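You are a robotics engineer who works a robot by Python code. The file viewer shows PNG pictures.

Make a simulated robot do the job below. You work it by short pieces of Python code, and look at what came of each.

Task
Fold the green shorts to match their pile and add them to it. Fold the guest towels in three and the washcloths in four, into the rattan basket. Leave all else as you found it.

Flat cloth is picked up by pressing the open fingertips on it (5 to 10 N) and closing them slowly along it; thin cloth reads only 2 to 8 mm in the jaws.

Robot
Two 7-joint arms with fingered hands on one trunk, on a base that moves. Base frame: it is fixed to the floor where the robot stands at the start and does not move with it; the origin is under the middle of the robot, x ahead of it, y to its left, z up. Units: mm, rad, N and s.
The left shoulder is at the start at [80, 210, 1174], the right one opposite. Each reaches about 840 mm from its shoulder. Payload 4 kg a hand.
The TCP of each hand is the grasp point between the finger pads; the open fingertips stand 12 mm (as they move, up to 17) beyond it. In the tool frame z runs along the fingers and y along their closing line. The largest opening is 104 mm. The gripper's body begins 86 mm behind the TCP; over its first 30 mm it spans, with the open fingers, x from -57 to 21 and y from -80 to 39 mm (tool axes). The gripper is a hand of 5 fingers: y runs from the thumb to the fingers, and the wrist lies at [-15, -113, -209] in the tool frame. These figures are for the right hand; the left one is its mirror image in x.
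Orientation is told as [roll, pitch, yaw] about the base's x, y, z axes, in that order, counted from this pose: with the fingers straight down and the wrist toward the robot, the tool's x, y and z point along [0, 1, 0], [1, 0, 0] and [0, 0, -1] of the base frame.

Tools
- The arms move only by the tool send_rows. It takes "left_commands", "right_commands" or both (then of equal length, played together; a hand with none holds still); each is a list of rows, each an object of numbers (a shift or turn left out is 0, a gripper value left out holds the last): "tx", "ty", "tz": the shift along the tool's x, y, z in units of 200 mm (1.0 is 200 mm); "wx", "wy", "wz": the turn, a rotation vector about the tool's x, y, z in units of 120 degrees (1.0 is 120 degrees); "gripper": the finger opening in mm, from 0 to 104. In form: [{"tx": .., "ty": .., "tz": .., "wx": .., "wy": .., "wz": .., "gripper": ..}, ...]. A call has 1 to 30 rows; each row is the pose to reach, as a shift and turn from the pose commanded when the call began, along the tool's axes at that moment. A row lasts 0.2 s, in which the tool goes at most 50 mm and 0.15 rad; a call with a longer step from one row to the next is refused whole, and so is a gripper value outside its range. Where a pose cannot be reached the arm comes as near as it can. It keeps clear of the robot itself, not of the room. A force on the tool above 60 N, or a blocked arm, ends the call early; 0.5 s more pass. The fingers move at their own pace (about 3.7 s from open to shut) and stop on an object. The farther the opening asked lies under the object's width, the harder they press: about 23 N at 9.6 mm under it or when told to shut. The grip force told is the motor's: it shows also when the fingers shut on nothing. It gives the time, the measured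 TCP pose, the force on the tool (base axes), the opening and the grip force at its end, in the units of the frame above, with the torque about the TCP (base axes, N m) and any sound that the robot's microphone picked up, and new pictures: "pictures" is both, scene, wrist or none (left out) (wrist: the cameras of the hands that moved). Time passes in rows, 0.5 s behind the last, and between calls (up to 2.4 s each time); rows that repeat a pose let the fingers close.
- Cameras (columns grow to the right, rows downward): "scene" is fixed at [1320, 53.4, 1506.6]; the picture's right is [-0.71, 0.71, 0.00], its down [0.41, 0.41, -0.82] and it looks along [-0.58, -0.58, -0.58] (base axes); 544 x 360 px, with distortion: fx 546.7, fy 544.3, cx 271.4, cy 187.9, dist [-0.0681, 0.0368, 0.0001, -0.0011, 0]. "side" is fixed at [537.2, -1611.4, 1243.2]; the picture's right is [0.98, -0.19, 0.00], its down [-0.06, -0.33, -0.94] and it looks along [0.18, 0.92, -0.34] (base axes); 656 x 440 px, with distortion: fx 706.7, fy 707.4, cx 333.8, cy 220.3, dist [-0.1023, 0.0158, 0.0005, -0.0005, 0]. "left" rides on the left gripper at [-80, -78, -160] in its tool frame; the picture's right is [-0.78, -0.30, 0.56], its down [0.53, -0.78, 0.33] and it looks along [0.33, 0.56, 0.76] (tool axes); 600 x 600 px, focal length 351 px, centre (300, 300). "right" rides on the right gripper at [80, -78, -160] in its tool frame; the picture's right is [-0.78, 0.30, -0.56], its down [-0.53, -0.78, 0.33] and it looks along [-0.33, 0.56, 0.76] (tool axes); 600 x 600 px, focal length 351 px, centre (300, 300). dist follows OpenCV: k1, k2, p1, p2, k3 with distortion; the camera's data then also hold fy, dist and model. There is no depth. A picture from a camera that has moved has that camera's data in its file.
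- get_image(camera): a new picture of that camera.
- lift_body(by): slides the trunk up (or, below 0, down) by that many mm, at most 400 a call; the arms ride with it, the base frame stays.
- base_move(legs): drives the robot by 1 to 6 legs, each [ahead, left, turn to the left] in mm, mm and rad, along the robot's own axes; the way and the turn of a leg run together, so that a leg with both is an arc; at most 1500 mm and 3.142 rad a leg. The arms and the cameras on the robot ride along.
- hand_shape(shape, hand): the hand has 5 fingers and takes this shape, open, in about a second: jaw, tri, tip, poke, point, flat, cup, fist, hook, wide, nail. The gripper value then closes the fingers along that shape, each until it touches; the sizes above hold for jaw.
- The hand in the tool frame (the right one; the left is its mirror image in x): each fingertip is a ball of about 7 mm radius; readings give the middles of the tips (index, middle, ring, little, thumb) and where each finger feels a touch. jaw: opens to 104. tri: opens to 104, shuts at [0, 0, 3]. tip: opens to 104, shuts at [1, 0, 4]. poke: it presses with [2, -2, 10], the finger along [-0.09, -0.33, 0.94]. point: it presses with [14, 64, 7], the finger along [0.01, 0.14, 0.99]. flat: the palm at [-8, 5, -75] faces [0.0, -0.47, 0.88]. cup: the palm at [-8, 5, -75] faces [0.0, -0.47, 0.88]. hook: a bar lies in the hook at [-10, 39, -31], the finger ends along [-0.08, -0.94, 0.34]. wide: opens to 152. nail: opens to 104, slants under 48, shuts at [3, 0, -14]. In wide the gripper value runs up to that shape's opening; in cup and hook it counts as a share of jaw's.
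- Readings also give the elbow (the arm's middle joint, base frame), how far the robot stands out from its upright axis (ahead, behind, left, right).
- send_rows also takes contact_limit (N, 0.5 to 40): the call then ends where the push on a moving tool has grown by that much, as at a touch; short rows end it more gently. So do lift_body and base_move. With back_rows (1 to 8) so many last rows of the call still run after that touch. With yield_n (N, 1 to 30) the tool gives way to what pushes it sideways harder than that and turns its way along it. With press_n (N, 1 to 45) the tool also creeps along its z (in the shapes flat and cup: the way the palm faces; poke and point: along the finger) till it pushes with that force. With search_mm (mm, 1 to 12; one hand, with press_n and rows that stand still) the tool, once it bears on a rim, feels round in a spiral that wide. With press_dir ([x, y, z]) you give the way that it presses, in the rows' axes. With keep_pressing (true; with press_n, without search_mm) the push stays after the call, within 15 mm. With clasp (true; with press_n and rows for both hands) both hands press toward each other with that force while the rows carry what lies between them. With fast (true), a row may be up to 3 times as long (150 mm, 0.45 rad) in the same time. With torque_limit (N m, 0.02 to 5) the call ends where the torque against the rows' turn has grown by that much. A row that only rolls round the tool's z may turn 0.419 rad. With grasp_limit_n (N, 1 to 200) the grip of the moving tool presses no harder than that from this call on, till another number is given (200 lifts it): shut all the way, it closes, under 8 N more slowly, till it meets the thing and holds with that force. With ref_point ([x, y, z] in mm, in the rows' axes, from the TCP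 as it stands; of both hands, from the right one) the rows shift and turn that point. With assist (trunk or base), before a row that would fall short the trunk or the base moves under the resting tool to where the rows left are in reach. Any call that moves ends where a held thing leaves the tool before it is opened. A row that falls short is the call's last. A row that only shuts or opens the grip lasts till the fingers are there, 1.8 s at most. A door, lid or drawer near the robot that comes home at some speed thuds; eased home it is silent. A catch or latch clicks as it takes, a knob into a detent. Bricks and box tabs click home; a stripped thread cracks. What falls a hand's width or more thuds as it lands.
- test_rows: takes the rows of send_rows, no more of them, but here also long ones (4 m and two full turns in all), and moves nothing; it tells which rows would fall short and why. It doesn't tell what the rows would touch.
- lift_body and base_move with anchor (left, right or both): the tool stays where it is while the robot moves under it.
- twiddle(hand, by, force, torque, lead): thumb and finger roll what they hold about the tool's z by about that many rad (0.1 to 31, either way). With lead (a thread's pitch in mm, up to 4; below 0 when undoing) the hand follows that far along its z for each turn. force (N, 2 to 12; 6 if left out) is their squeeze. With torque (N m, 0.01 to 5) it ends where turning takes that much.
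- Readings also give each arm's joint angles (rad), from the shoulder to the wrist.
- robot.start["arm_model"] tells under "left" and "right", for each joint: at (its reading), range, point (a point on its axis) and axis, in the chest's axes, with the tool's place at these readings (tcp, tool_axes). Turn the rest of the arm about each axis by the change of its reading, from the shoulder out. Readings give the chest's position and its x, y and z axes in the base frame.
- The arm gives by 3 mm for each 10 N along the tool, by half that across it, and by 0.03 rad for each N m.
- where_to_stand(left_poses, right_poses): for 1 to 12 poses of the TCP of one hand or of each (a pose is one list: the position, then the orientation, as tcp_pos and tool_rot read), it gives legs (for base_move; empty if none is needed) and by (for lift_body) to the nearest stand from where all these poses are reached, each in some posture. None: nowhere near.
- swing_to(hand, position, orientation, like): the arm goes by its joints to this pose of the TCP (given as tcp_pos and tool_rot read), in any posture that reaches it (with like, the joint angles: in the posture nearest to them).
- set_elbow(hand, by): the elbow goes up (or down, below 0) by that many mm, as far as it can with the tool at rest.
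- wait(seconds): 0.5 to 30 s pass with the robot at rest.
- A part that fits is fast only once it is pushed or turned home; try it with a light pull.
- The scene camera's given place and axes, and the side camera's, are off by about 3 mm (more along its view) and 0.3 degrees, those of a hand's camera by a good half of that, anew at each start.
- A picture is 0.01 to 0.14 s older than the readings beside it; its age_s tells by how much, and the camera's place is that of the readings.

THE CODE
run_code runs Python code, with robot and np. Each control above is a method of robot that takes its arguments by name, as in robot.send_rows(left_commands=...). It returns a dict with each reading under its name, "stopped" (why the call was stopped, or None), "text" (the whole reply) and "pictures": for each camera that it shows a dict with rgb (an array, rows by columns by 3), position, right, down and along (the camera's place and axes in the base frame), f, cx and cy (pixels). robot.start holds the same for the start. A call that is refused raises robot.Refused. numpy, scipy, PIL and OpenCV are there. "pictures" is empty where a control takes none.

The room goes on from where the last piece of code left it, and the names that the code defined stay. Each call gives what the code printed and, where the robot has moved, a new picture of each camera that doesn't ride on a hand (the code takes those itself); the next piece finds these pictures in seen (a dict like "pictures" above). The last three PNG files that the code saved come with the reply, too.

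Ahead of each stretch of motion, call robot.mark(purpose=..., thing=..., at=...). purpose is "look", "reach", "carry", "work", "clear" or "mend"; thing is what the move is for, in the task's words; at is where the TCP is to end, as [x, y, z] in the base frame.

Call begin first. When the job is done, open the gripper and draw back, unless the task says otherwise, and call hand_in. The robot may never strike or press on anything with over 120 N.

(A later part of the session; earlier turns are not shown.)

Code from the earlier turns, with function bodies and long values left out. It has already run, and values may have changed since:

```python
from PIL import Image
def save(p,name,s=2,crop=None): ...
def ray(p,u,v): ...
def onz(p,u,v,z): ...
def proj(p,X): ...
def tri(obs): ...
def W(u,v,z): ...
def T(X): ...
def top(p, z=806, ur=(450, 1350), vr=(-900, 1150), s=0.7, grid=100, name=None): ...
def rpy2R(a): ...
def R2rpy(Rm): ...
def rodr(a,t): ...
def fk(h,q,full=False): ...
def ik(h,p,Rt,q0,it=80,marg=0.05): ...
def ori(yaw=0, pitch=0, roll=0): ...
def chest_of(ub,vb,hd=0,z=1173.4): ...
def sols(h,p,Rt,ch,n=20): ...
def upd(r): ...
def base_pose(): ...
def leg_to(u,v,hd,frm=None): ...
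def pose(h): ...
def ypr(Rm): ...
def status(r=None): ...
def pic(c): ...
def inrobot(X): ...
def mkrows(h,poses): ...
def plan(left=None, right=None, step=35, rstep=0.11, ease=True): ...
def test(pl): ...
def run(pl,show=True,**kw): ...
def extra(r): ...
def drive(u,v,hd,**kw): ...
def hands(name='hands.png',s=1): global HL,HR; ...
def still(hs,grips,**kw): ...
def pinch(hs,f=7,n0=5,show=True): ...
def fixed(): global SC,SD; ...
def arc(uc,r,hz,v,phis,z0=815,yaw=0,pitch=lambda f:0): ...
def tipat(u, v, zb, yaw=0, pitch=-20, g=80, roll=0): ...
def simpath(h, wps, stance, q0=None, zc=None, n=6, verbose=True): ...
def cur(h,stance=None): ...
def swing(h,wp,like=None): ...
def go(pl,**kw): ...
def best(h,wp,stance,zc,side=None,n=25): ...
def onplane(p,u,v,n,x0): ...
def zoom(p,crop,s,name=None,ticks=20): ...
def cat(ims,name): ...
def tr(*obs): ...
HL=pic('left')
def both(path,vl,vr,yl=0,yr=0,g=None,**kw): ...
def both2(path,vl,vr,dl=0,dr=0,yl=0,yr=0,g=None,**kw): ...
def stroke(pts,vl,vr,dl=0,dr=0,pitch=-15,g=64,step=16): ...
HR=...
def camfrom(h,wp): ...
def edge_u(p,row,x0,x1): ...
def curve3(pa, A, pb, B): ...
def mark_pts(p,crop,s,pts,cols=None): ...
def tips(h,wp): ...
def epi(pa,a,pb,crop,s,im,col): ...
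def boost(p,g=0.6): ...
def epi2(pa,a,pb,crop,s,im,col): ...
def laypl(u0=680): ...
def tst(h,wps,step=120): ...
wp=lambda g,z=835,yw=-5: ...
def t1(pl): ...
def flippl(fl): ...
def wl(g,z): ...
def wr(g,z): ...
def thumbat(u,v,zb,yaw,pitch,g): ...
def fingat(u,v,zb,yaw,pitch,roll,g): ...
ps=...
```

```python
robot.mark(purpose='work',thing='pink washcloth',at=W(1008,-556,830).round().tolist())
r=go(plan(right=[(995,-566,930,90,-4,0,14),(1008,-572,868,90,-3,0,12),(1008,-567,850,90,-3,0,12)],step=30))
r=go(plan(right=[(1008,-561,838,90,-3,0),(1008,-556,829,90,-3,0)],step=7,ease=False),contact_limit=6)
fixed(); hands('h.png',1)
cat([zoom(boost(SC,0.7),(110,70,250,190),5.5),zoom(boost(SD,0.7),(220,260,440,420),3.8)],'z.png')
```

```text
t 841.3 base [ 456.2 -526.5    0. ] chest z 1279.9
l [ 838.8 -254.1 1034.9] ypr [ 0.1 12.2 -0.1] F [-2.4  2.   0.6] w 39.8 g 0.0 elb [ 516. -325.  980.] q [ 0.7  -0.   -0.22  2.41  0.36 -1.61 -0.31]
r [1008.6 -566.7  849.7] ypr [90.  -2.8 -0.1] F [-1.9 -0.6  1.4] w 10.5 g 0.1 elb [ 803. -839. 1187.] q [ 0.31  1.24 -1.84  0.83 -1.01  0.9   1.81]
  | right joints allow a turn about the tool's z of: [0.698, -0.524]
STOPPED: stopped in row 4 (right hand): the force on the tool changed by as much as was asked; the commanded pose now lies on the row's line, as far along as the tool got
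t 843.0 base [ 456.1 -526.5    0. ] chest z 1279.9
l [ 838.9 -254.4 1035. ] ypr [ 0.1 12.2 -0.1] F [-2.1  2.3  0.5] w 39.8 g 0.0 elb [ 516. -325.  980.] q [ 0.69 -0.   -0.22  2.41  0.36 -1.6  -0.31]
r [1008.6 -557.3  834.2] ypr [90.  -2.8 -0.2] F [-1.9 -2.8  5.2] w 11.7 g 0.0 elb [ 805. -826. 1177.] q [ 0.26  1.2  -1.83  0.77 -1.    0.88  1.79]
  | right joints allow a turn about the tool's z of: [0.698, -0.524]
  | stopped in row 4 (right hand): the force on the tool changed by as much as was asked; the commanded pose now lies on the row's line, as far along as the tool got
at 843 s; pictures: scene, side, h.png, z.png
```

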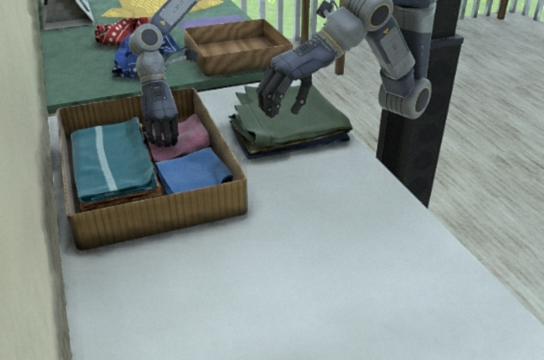

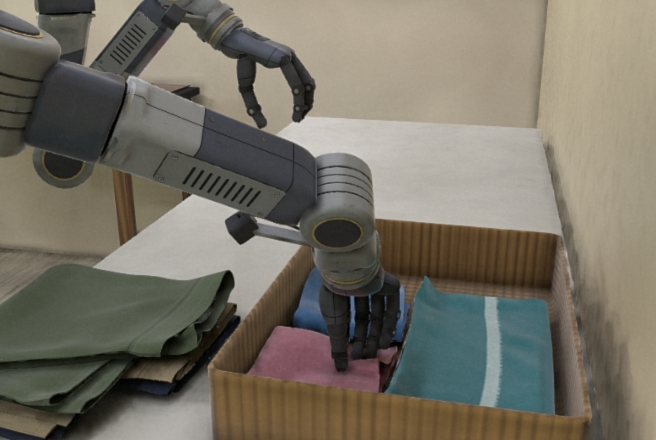

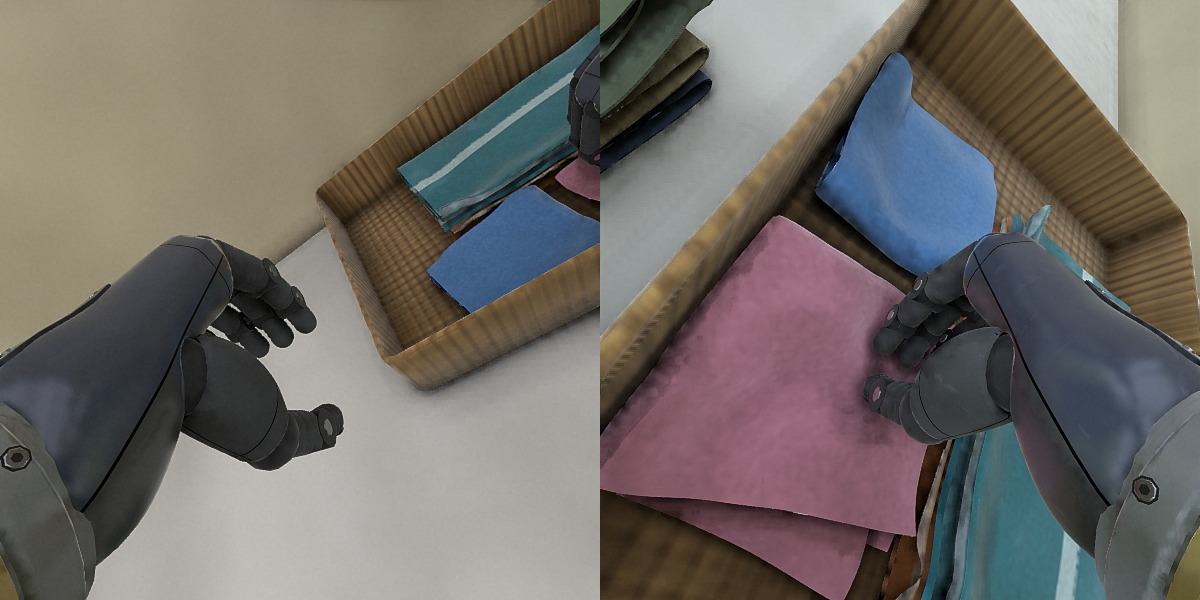

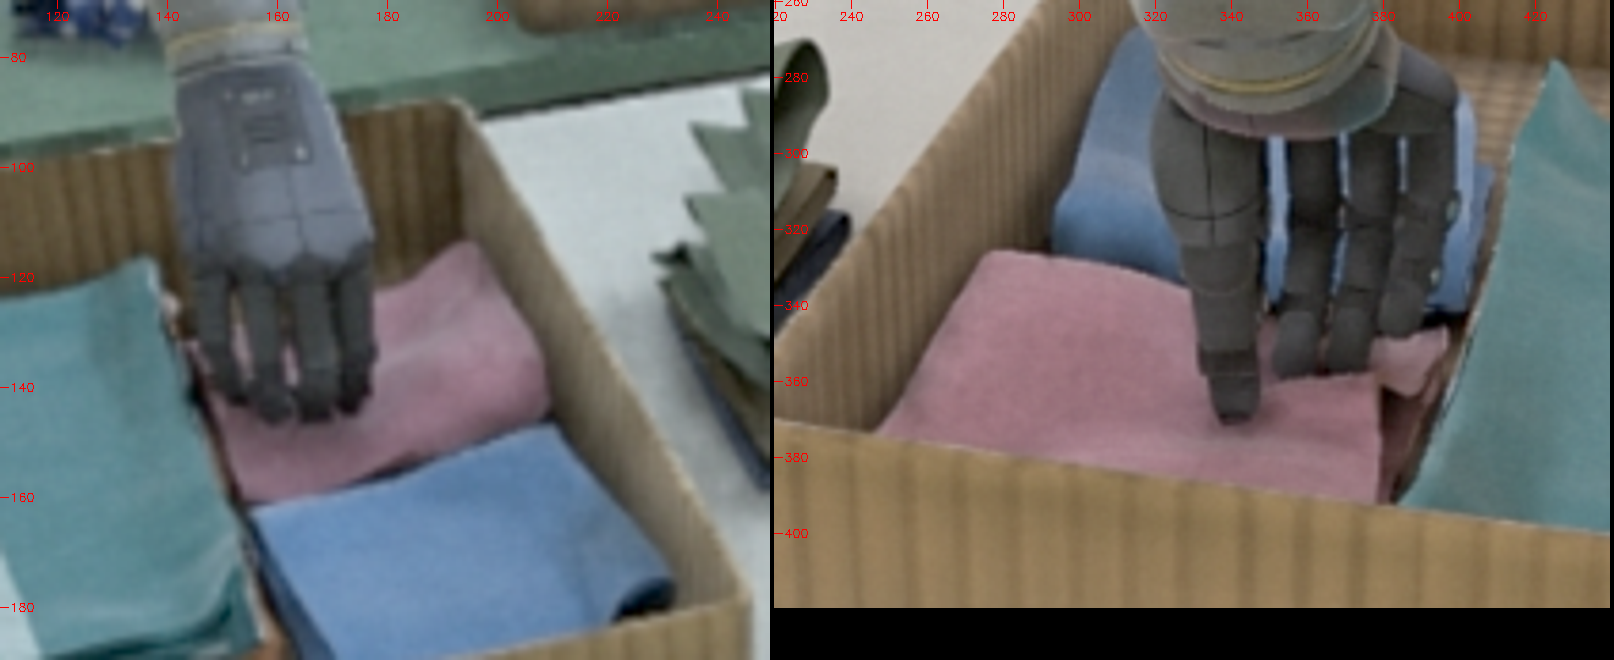

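```python
robot.mark(purpose='clear',thing='pink washcloth',at=W(960,-560,1020).round().tolist())
r=go(plan(right=[(1008,-559,865,90,-3,0,12),(995,-560,940,90,-3,0,40),(960,-560,1020,90,-3,0,60)],step=30))
fixed(); hands('h.png',1)
cat([zoom(boost(SC,0.7),(110,70,250,190),5.5),zoom(boost(SD,0.7),(220,260,440,420),3.8)],'z.png')
cat([top(boost(HR,0.7),816,(880,1120),(-700,-280),3,20)],'z2.png')
```

```text
t 845.1 base [ 456.1 -526.5    0. ] chest z 1279.9
l [ 838.9 -254.3 1034.9] ypr [ 0.1 12.1 -0.1] F [-2.   2.6  0.1] w 39.8 g 0.1 elb [ 516. -325.  980.] q [ 0.69 -0.   -0.22  2.41  0.36 -1.61 -0.31]
r [ 960.3 -559.8 1018.5] ypr [90.  -3.3  0. ] F [-1.5  0.7 -0.2] w 58.5 g 0.0 elb [ 792. -892. 1303.] q [ 0.49  1.63 -1.81  1.34 -0.98  0.95  2.21]
  | right joints allow a turn about the tool's z of: [0.524, -3.665]
at 845 s; pictures: scene, side, h.png, z.png, z2.png
```

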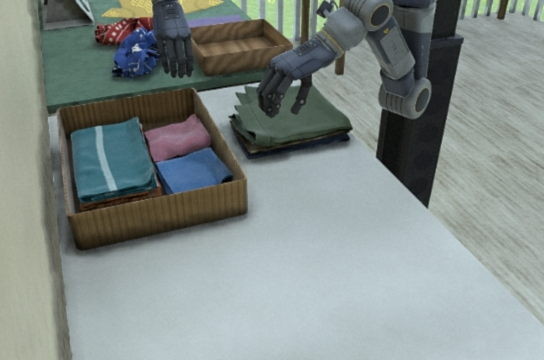

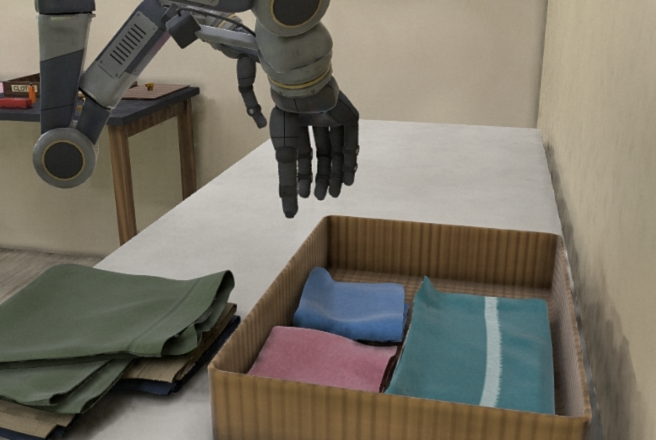

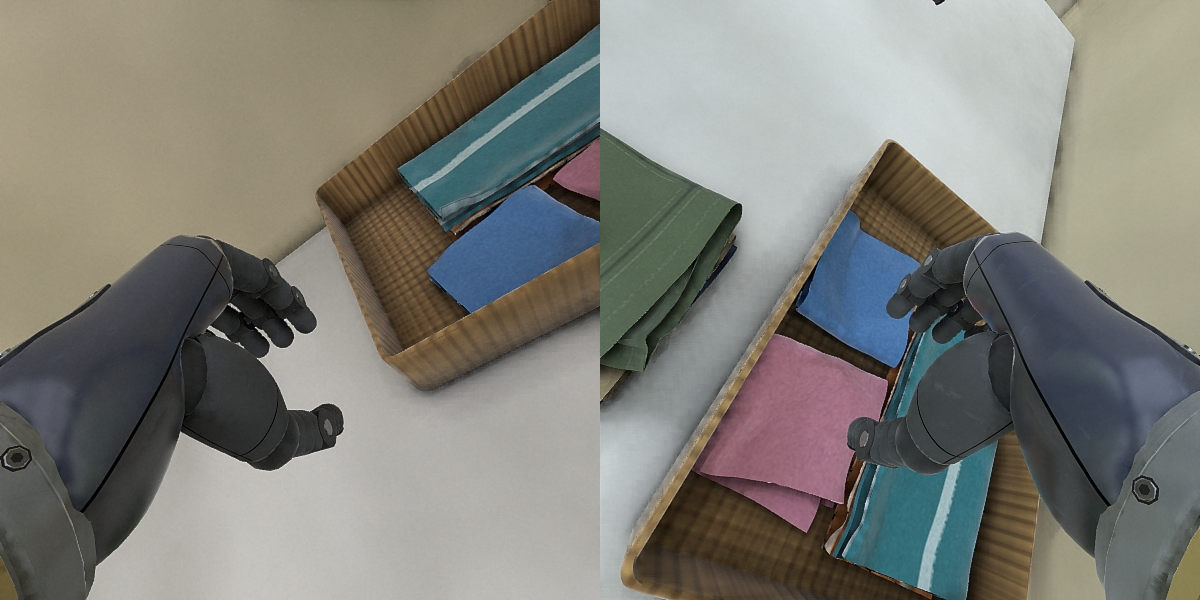

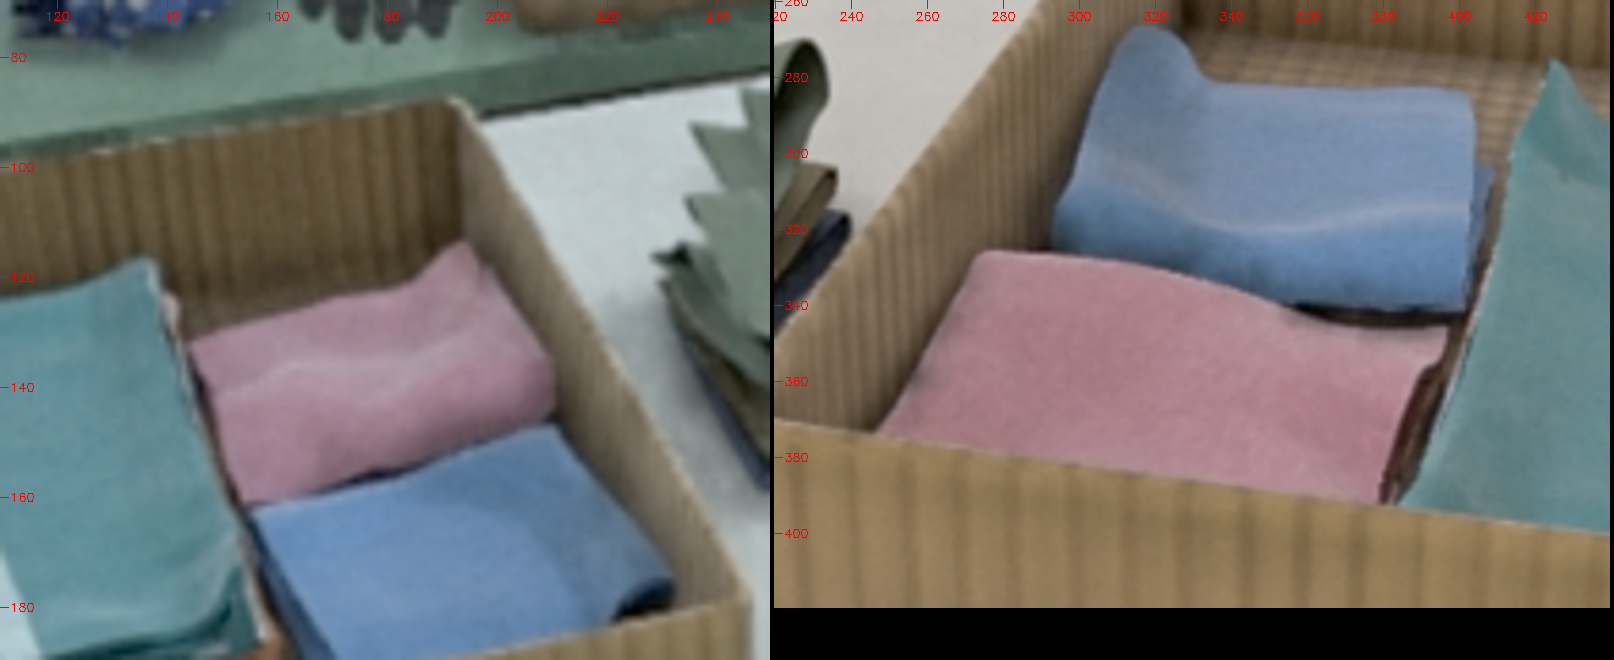

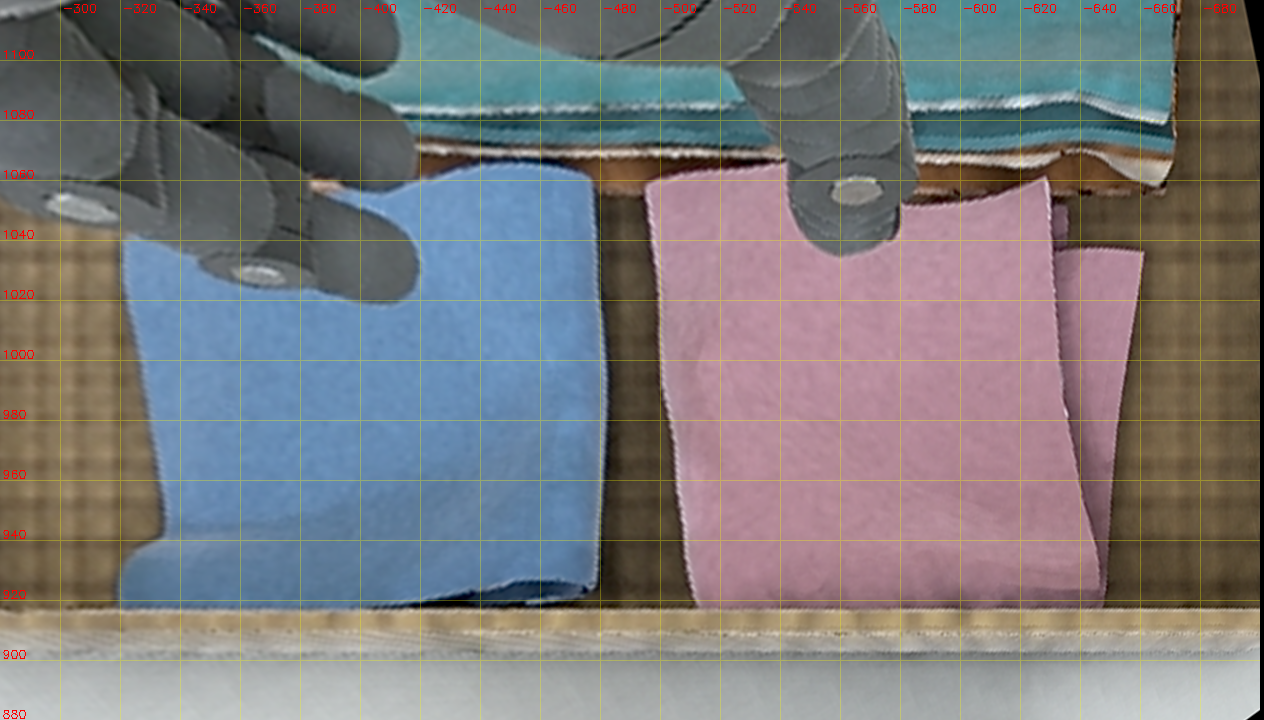

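```python
P0=robot.start['pictures']; print(P0.keys())
a=np.hstack([P0['scene']['rgb'],SC['rgb']]); b=np.hstack([P0['side']['rgb'],SD['rgb']])
Image.fromarray(a.astype(np.uint8)).resize((int(a.shape[1]*1.7),int(a.shape[0]*1.7)),Image.LANCZOS).save('c1.png')
Image.fromarray(b.astype(np.uint8)).resize((int(b.shape[1]*1.4),int(b.shape[0]*1.4)),Image.LANCZOS).save('c2.png')
pl=plan(left=[(770,-254,1090,0,12,0,100)],right=[(870,-560,1100,90,-3,0,100)],step=25)
t=robot.test_rows(**{h+'_commands':mkrows(h,ps) for h,ps in pl.items()}); print(t['text'].split('\n')[0], len(pl['left']))
```

```text
dict_keys(['scene', 'right', 'left', 'side'])
left hand would fall short: row 4, 5, 6, 7 (row 4: the arm would meet the robot's body; short by 18.0 mm and 0.0 rad; the last pose is in reach with the trunk moved by 100.0 mm; with assist the robot looks for a place from which the rows are in reach) 7
at 845 s; pictures: scene, side, c1.png, c2.png
```

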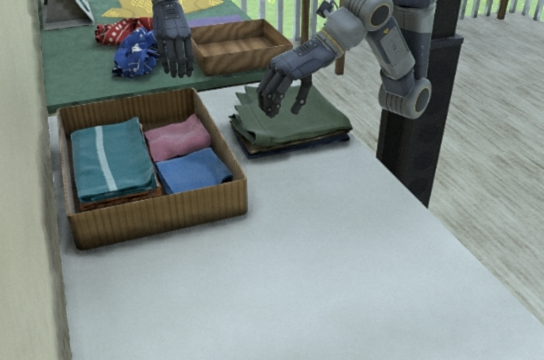

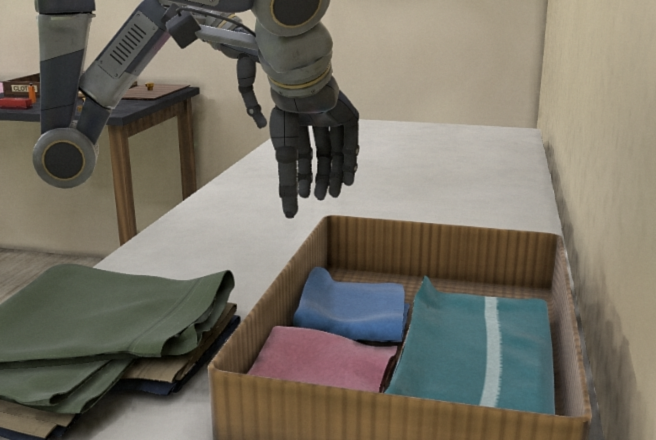

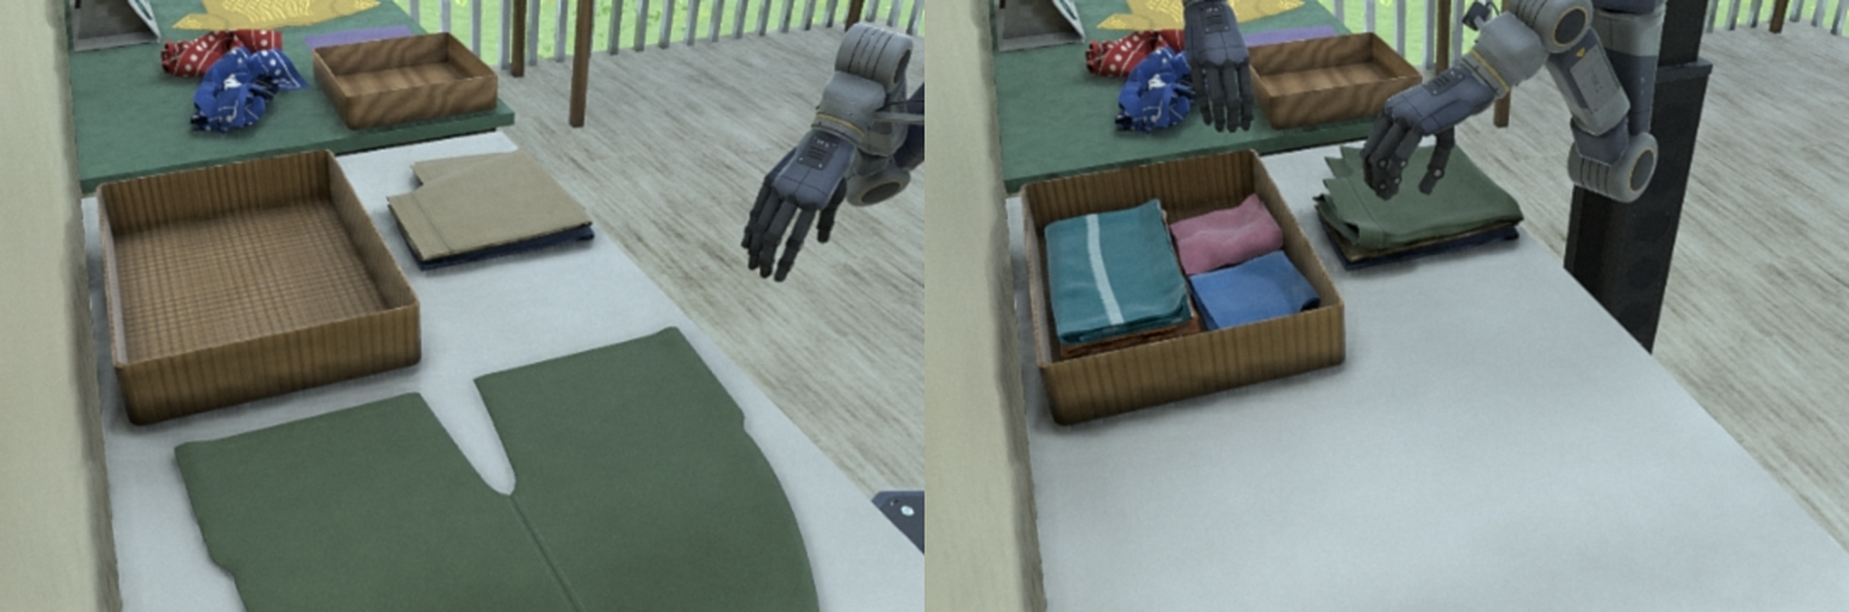

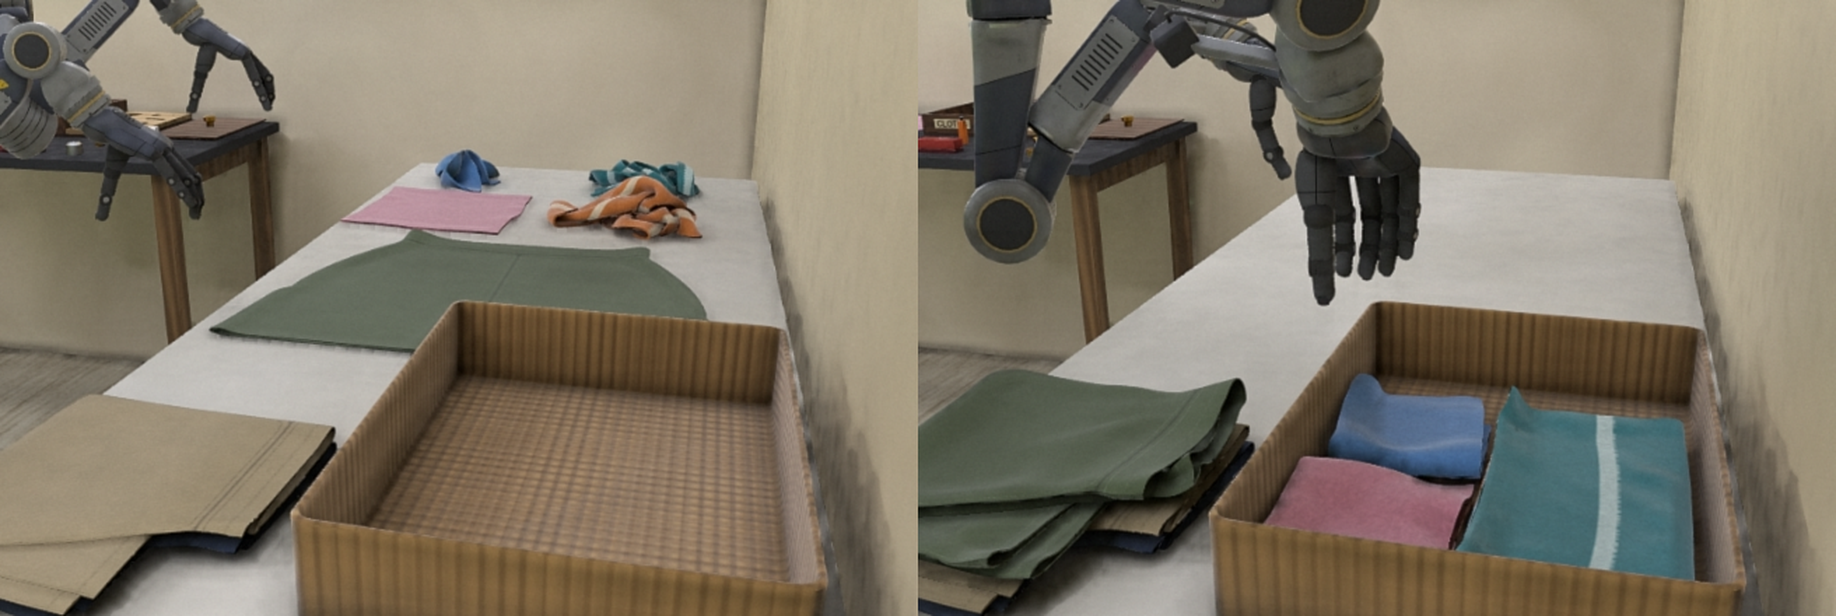

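```python
robot.mark(purpose='clear',thing='rattan basket',at=W(870,-560,1100).round().tolist())
r=go(plan(left=[(835,-240,1075,0,12,0,100)],right=[(870,-560,1100,90,-3,0,100)],step=16))
if r is None:
    r=go(plan(left=[(839,-254,1036,0,12,0,100)],right=[(880,-560,1090,90,-3,0,100)],step=16))
fixed()
cat([zoom(boost(SC,0.7),(40,60,380,260),2.6),zoom(boost(SD,0.7),(0,200,620,440),1.6)],'z.png')
```

```text
t 847.5 base [ 456.2 -526.5    0. ] chest z 1279.9
l [ 835.3 -240.3 1075.7] ypr [ 0.1 12.2 -0.1] F [-1.   0.5 -0.9] w 97.5 g 0.2 elb [ 566. -281.  983.] q [ 0.72  0.22 -0.18  2.43  0.46 -1.83 -0.23]
r [ 870.1 -560.  1100.8] ypr [90.  -3.   0.4] F [-0.6  1.3  0.4] w 95.9 g 0.1 elb [ 753. -931. 1353.] q [ 0.67  1.81 -1.64  1.74 -1.    0.96  2.5 ]
  | left joints allow a turn about the tool's z of: [4.014, -0.873]
  | right joints allow a turn about the tool's z of: [0.0, -2.967]
at 848 s; pictures: scene, side, z.png
```

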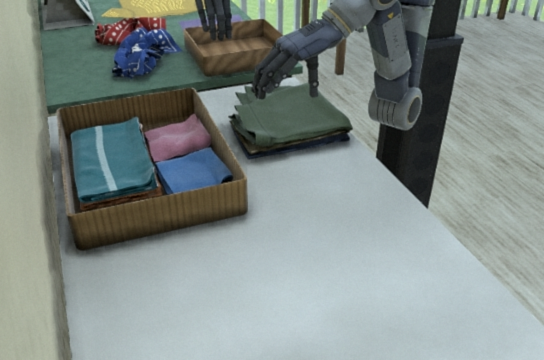

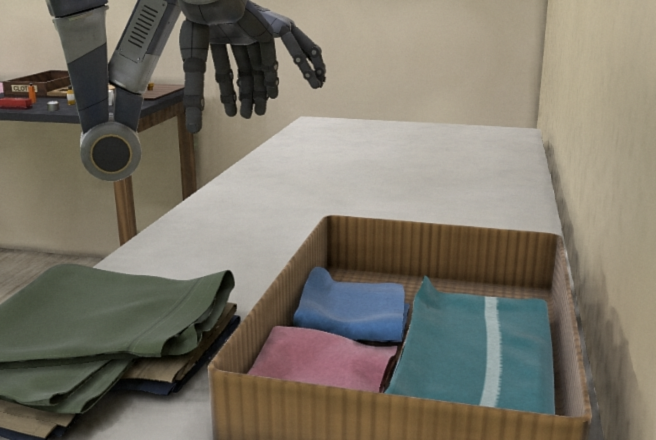

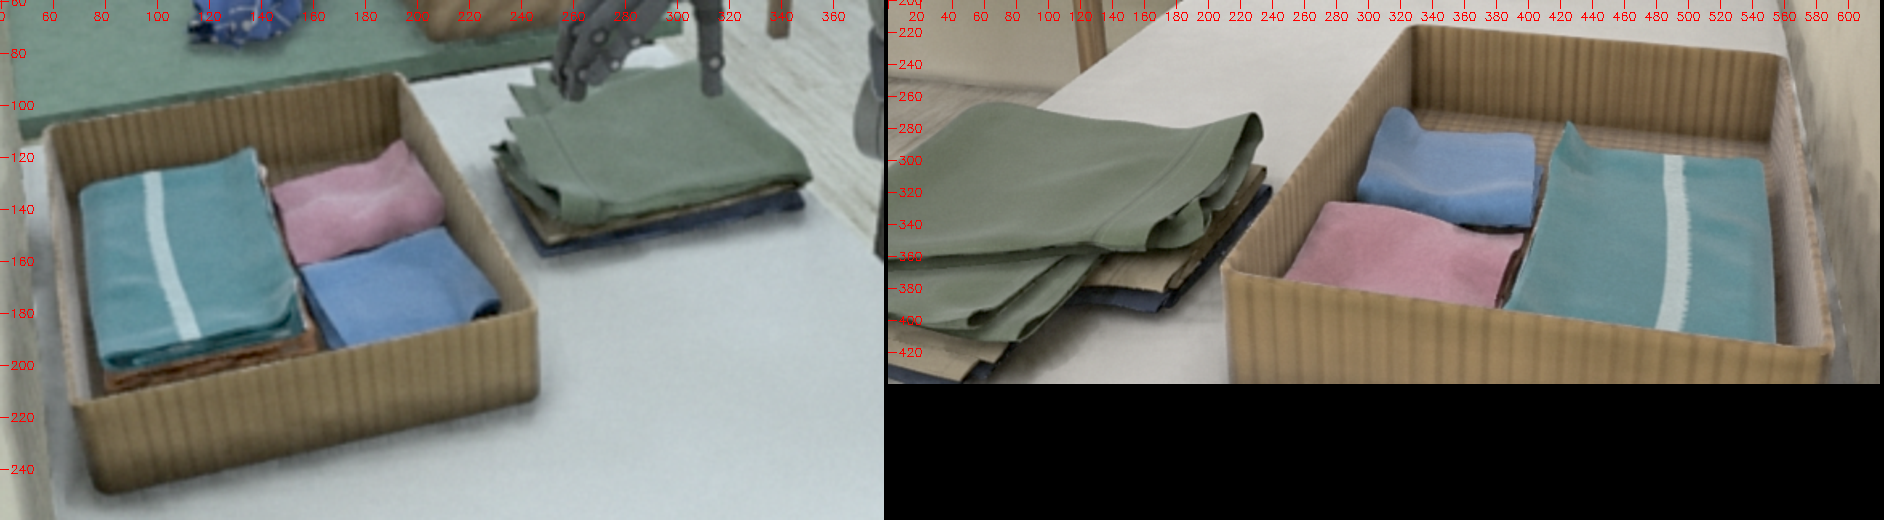

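Request:
hand_in()

```text
Handed in.
```

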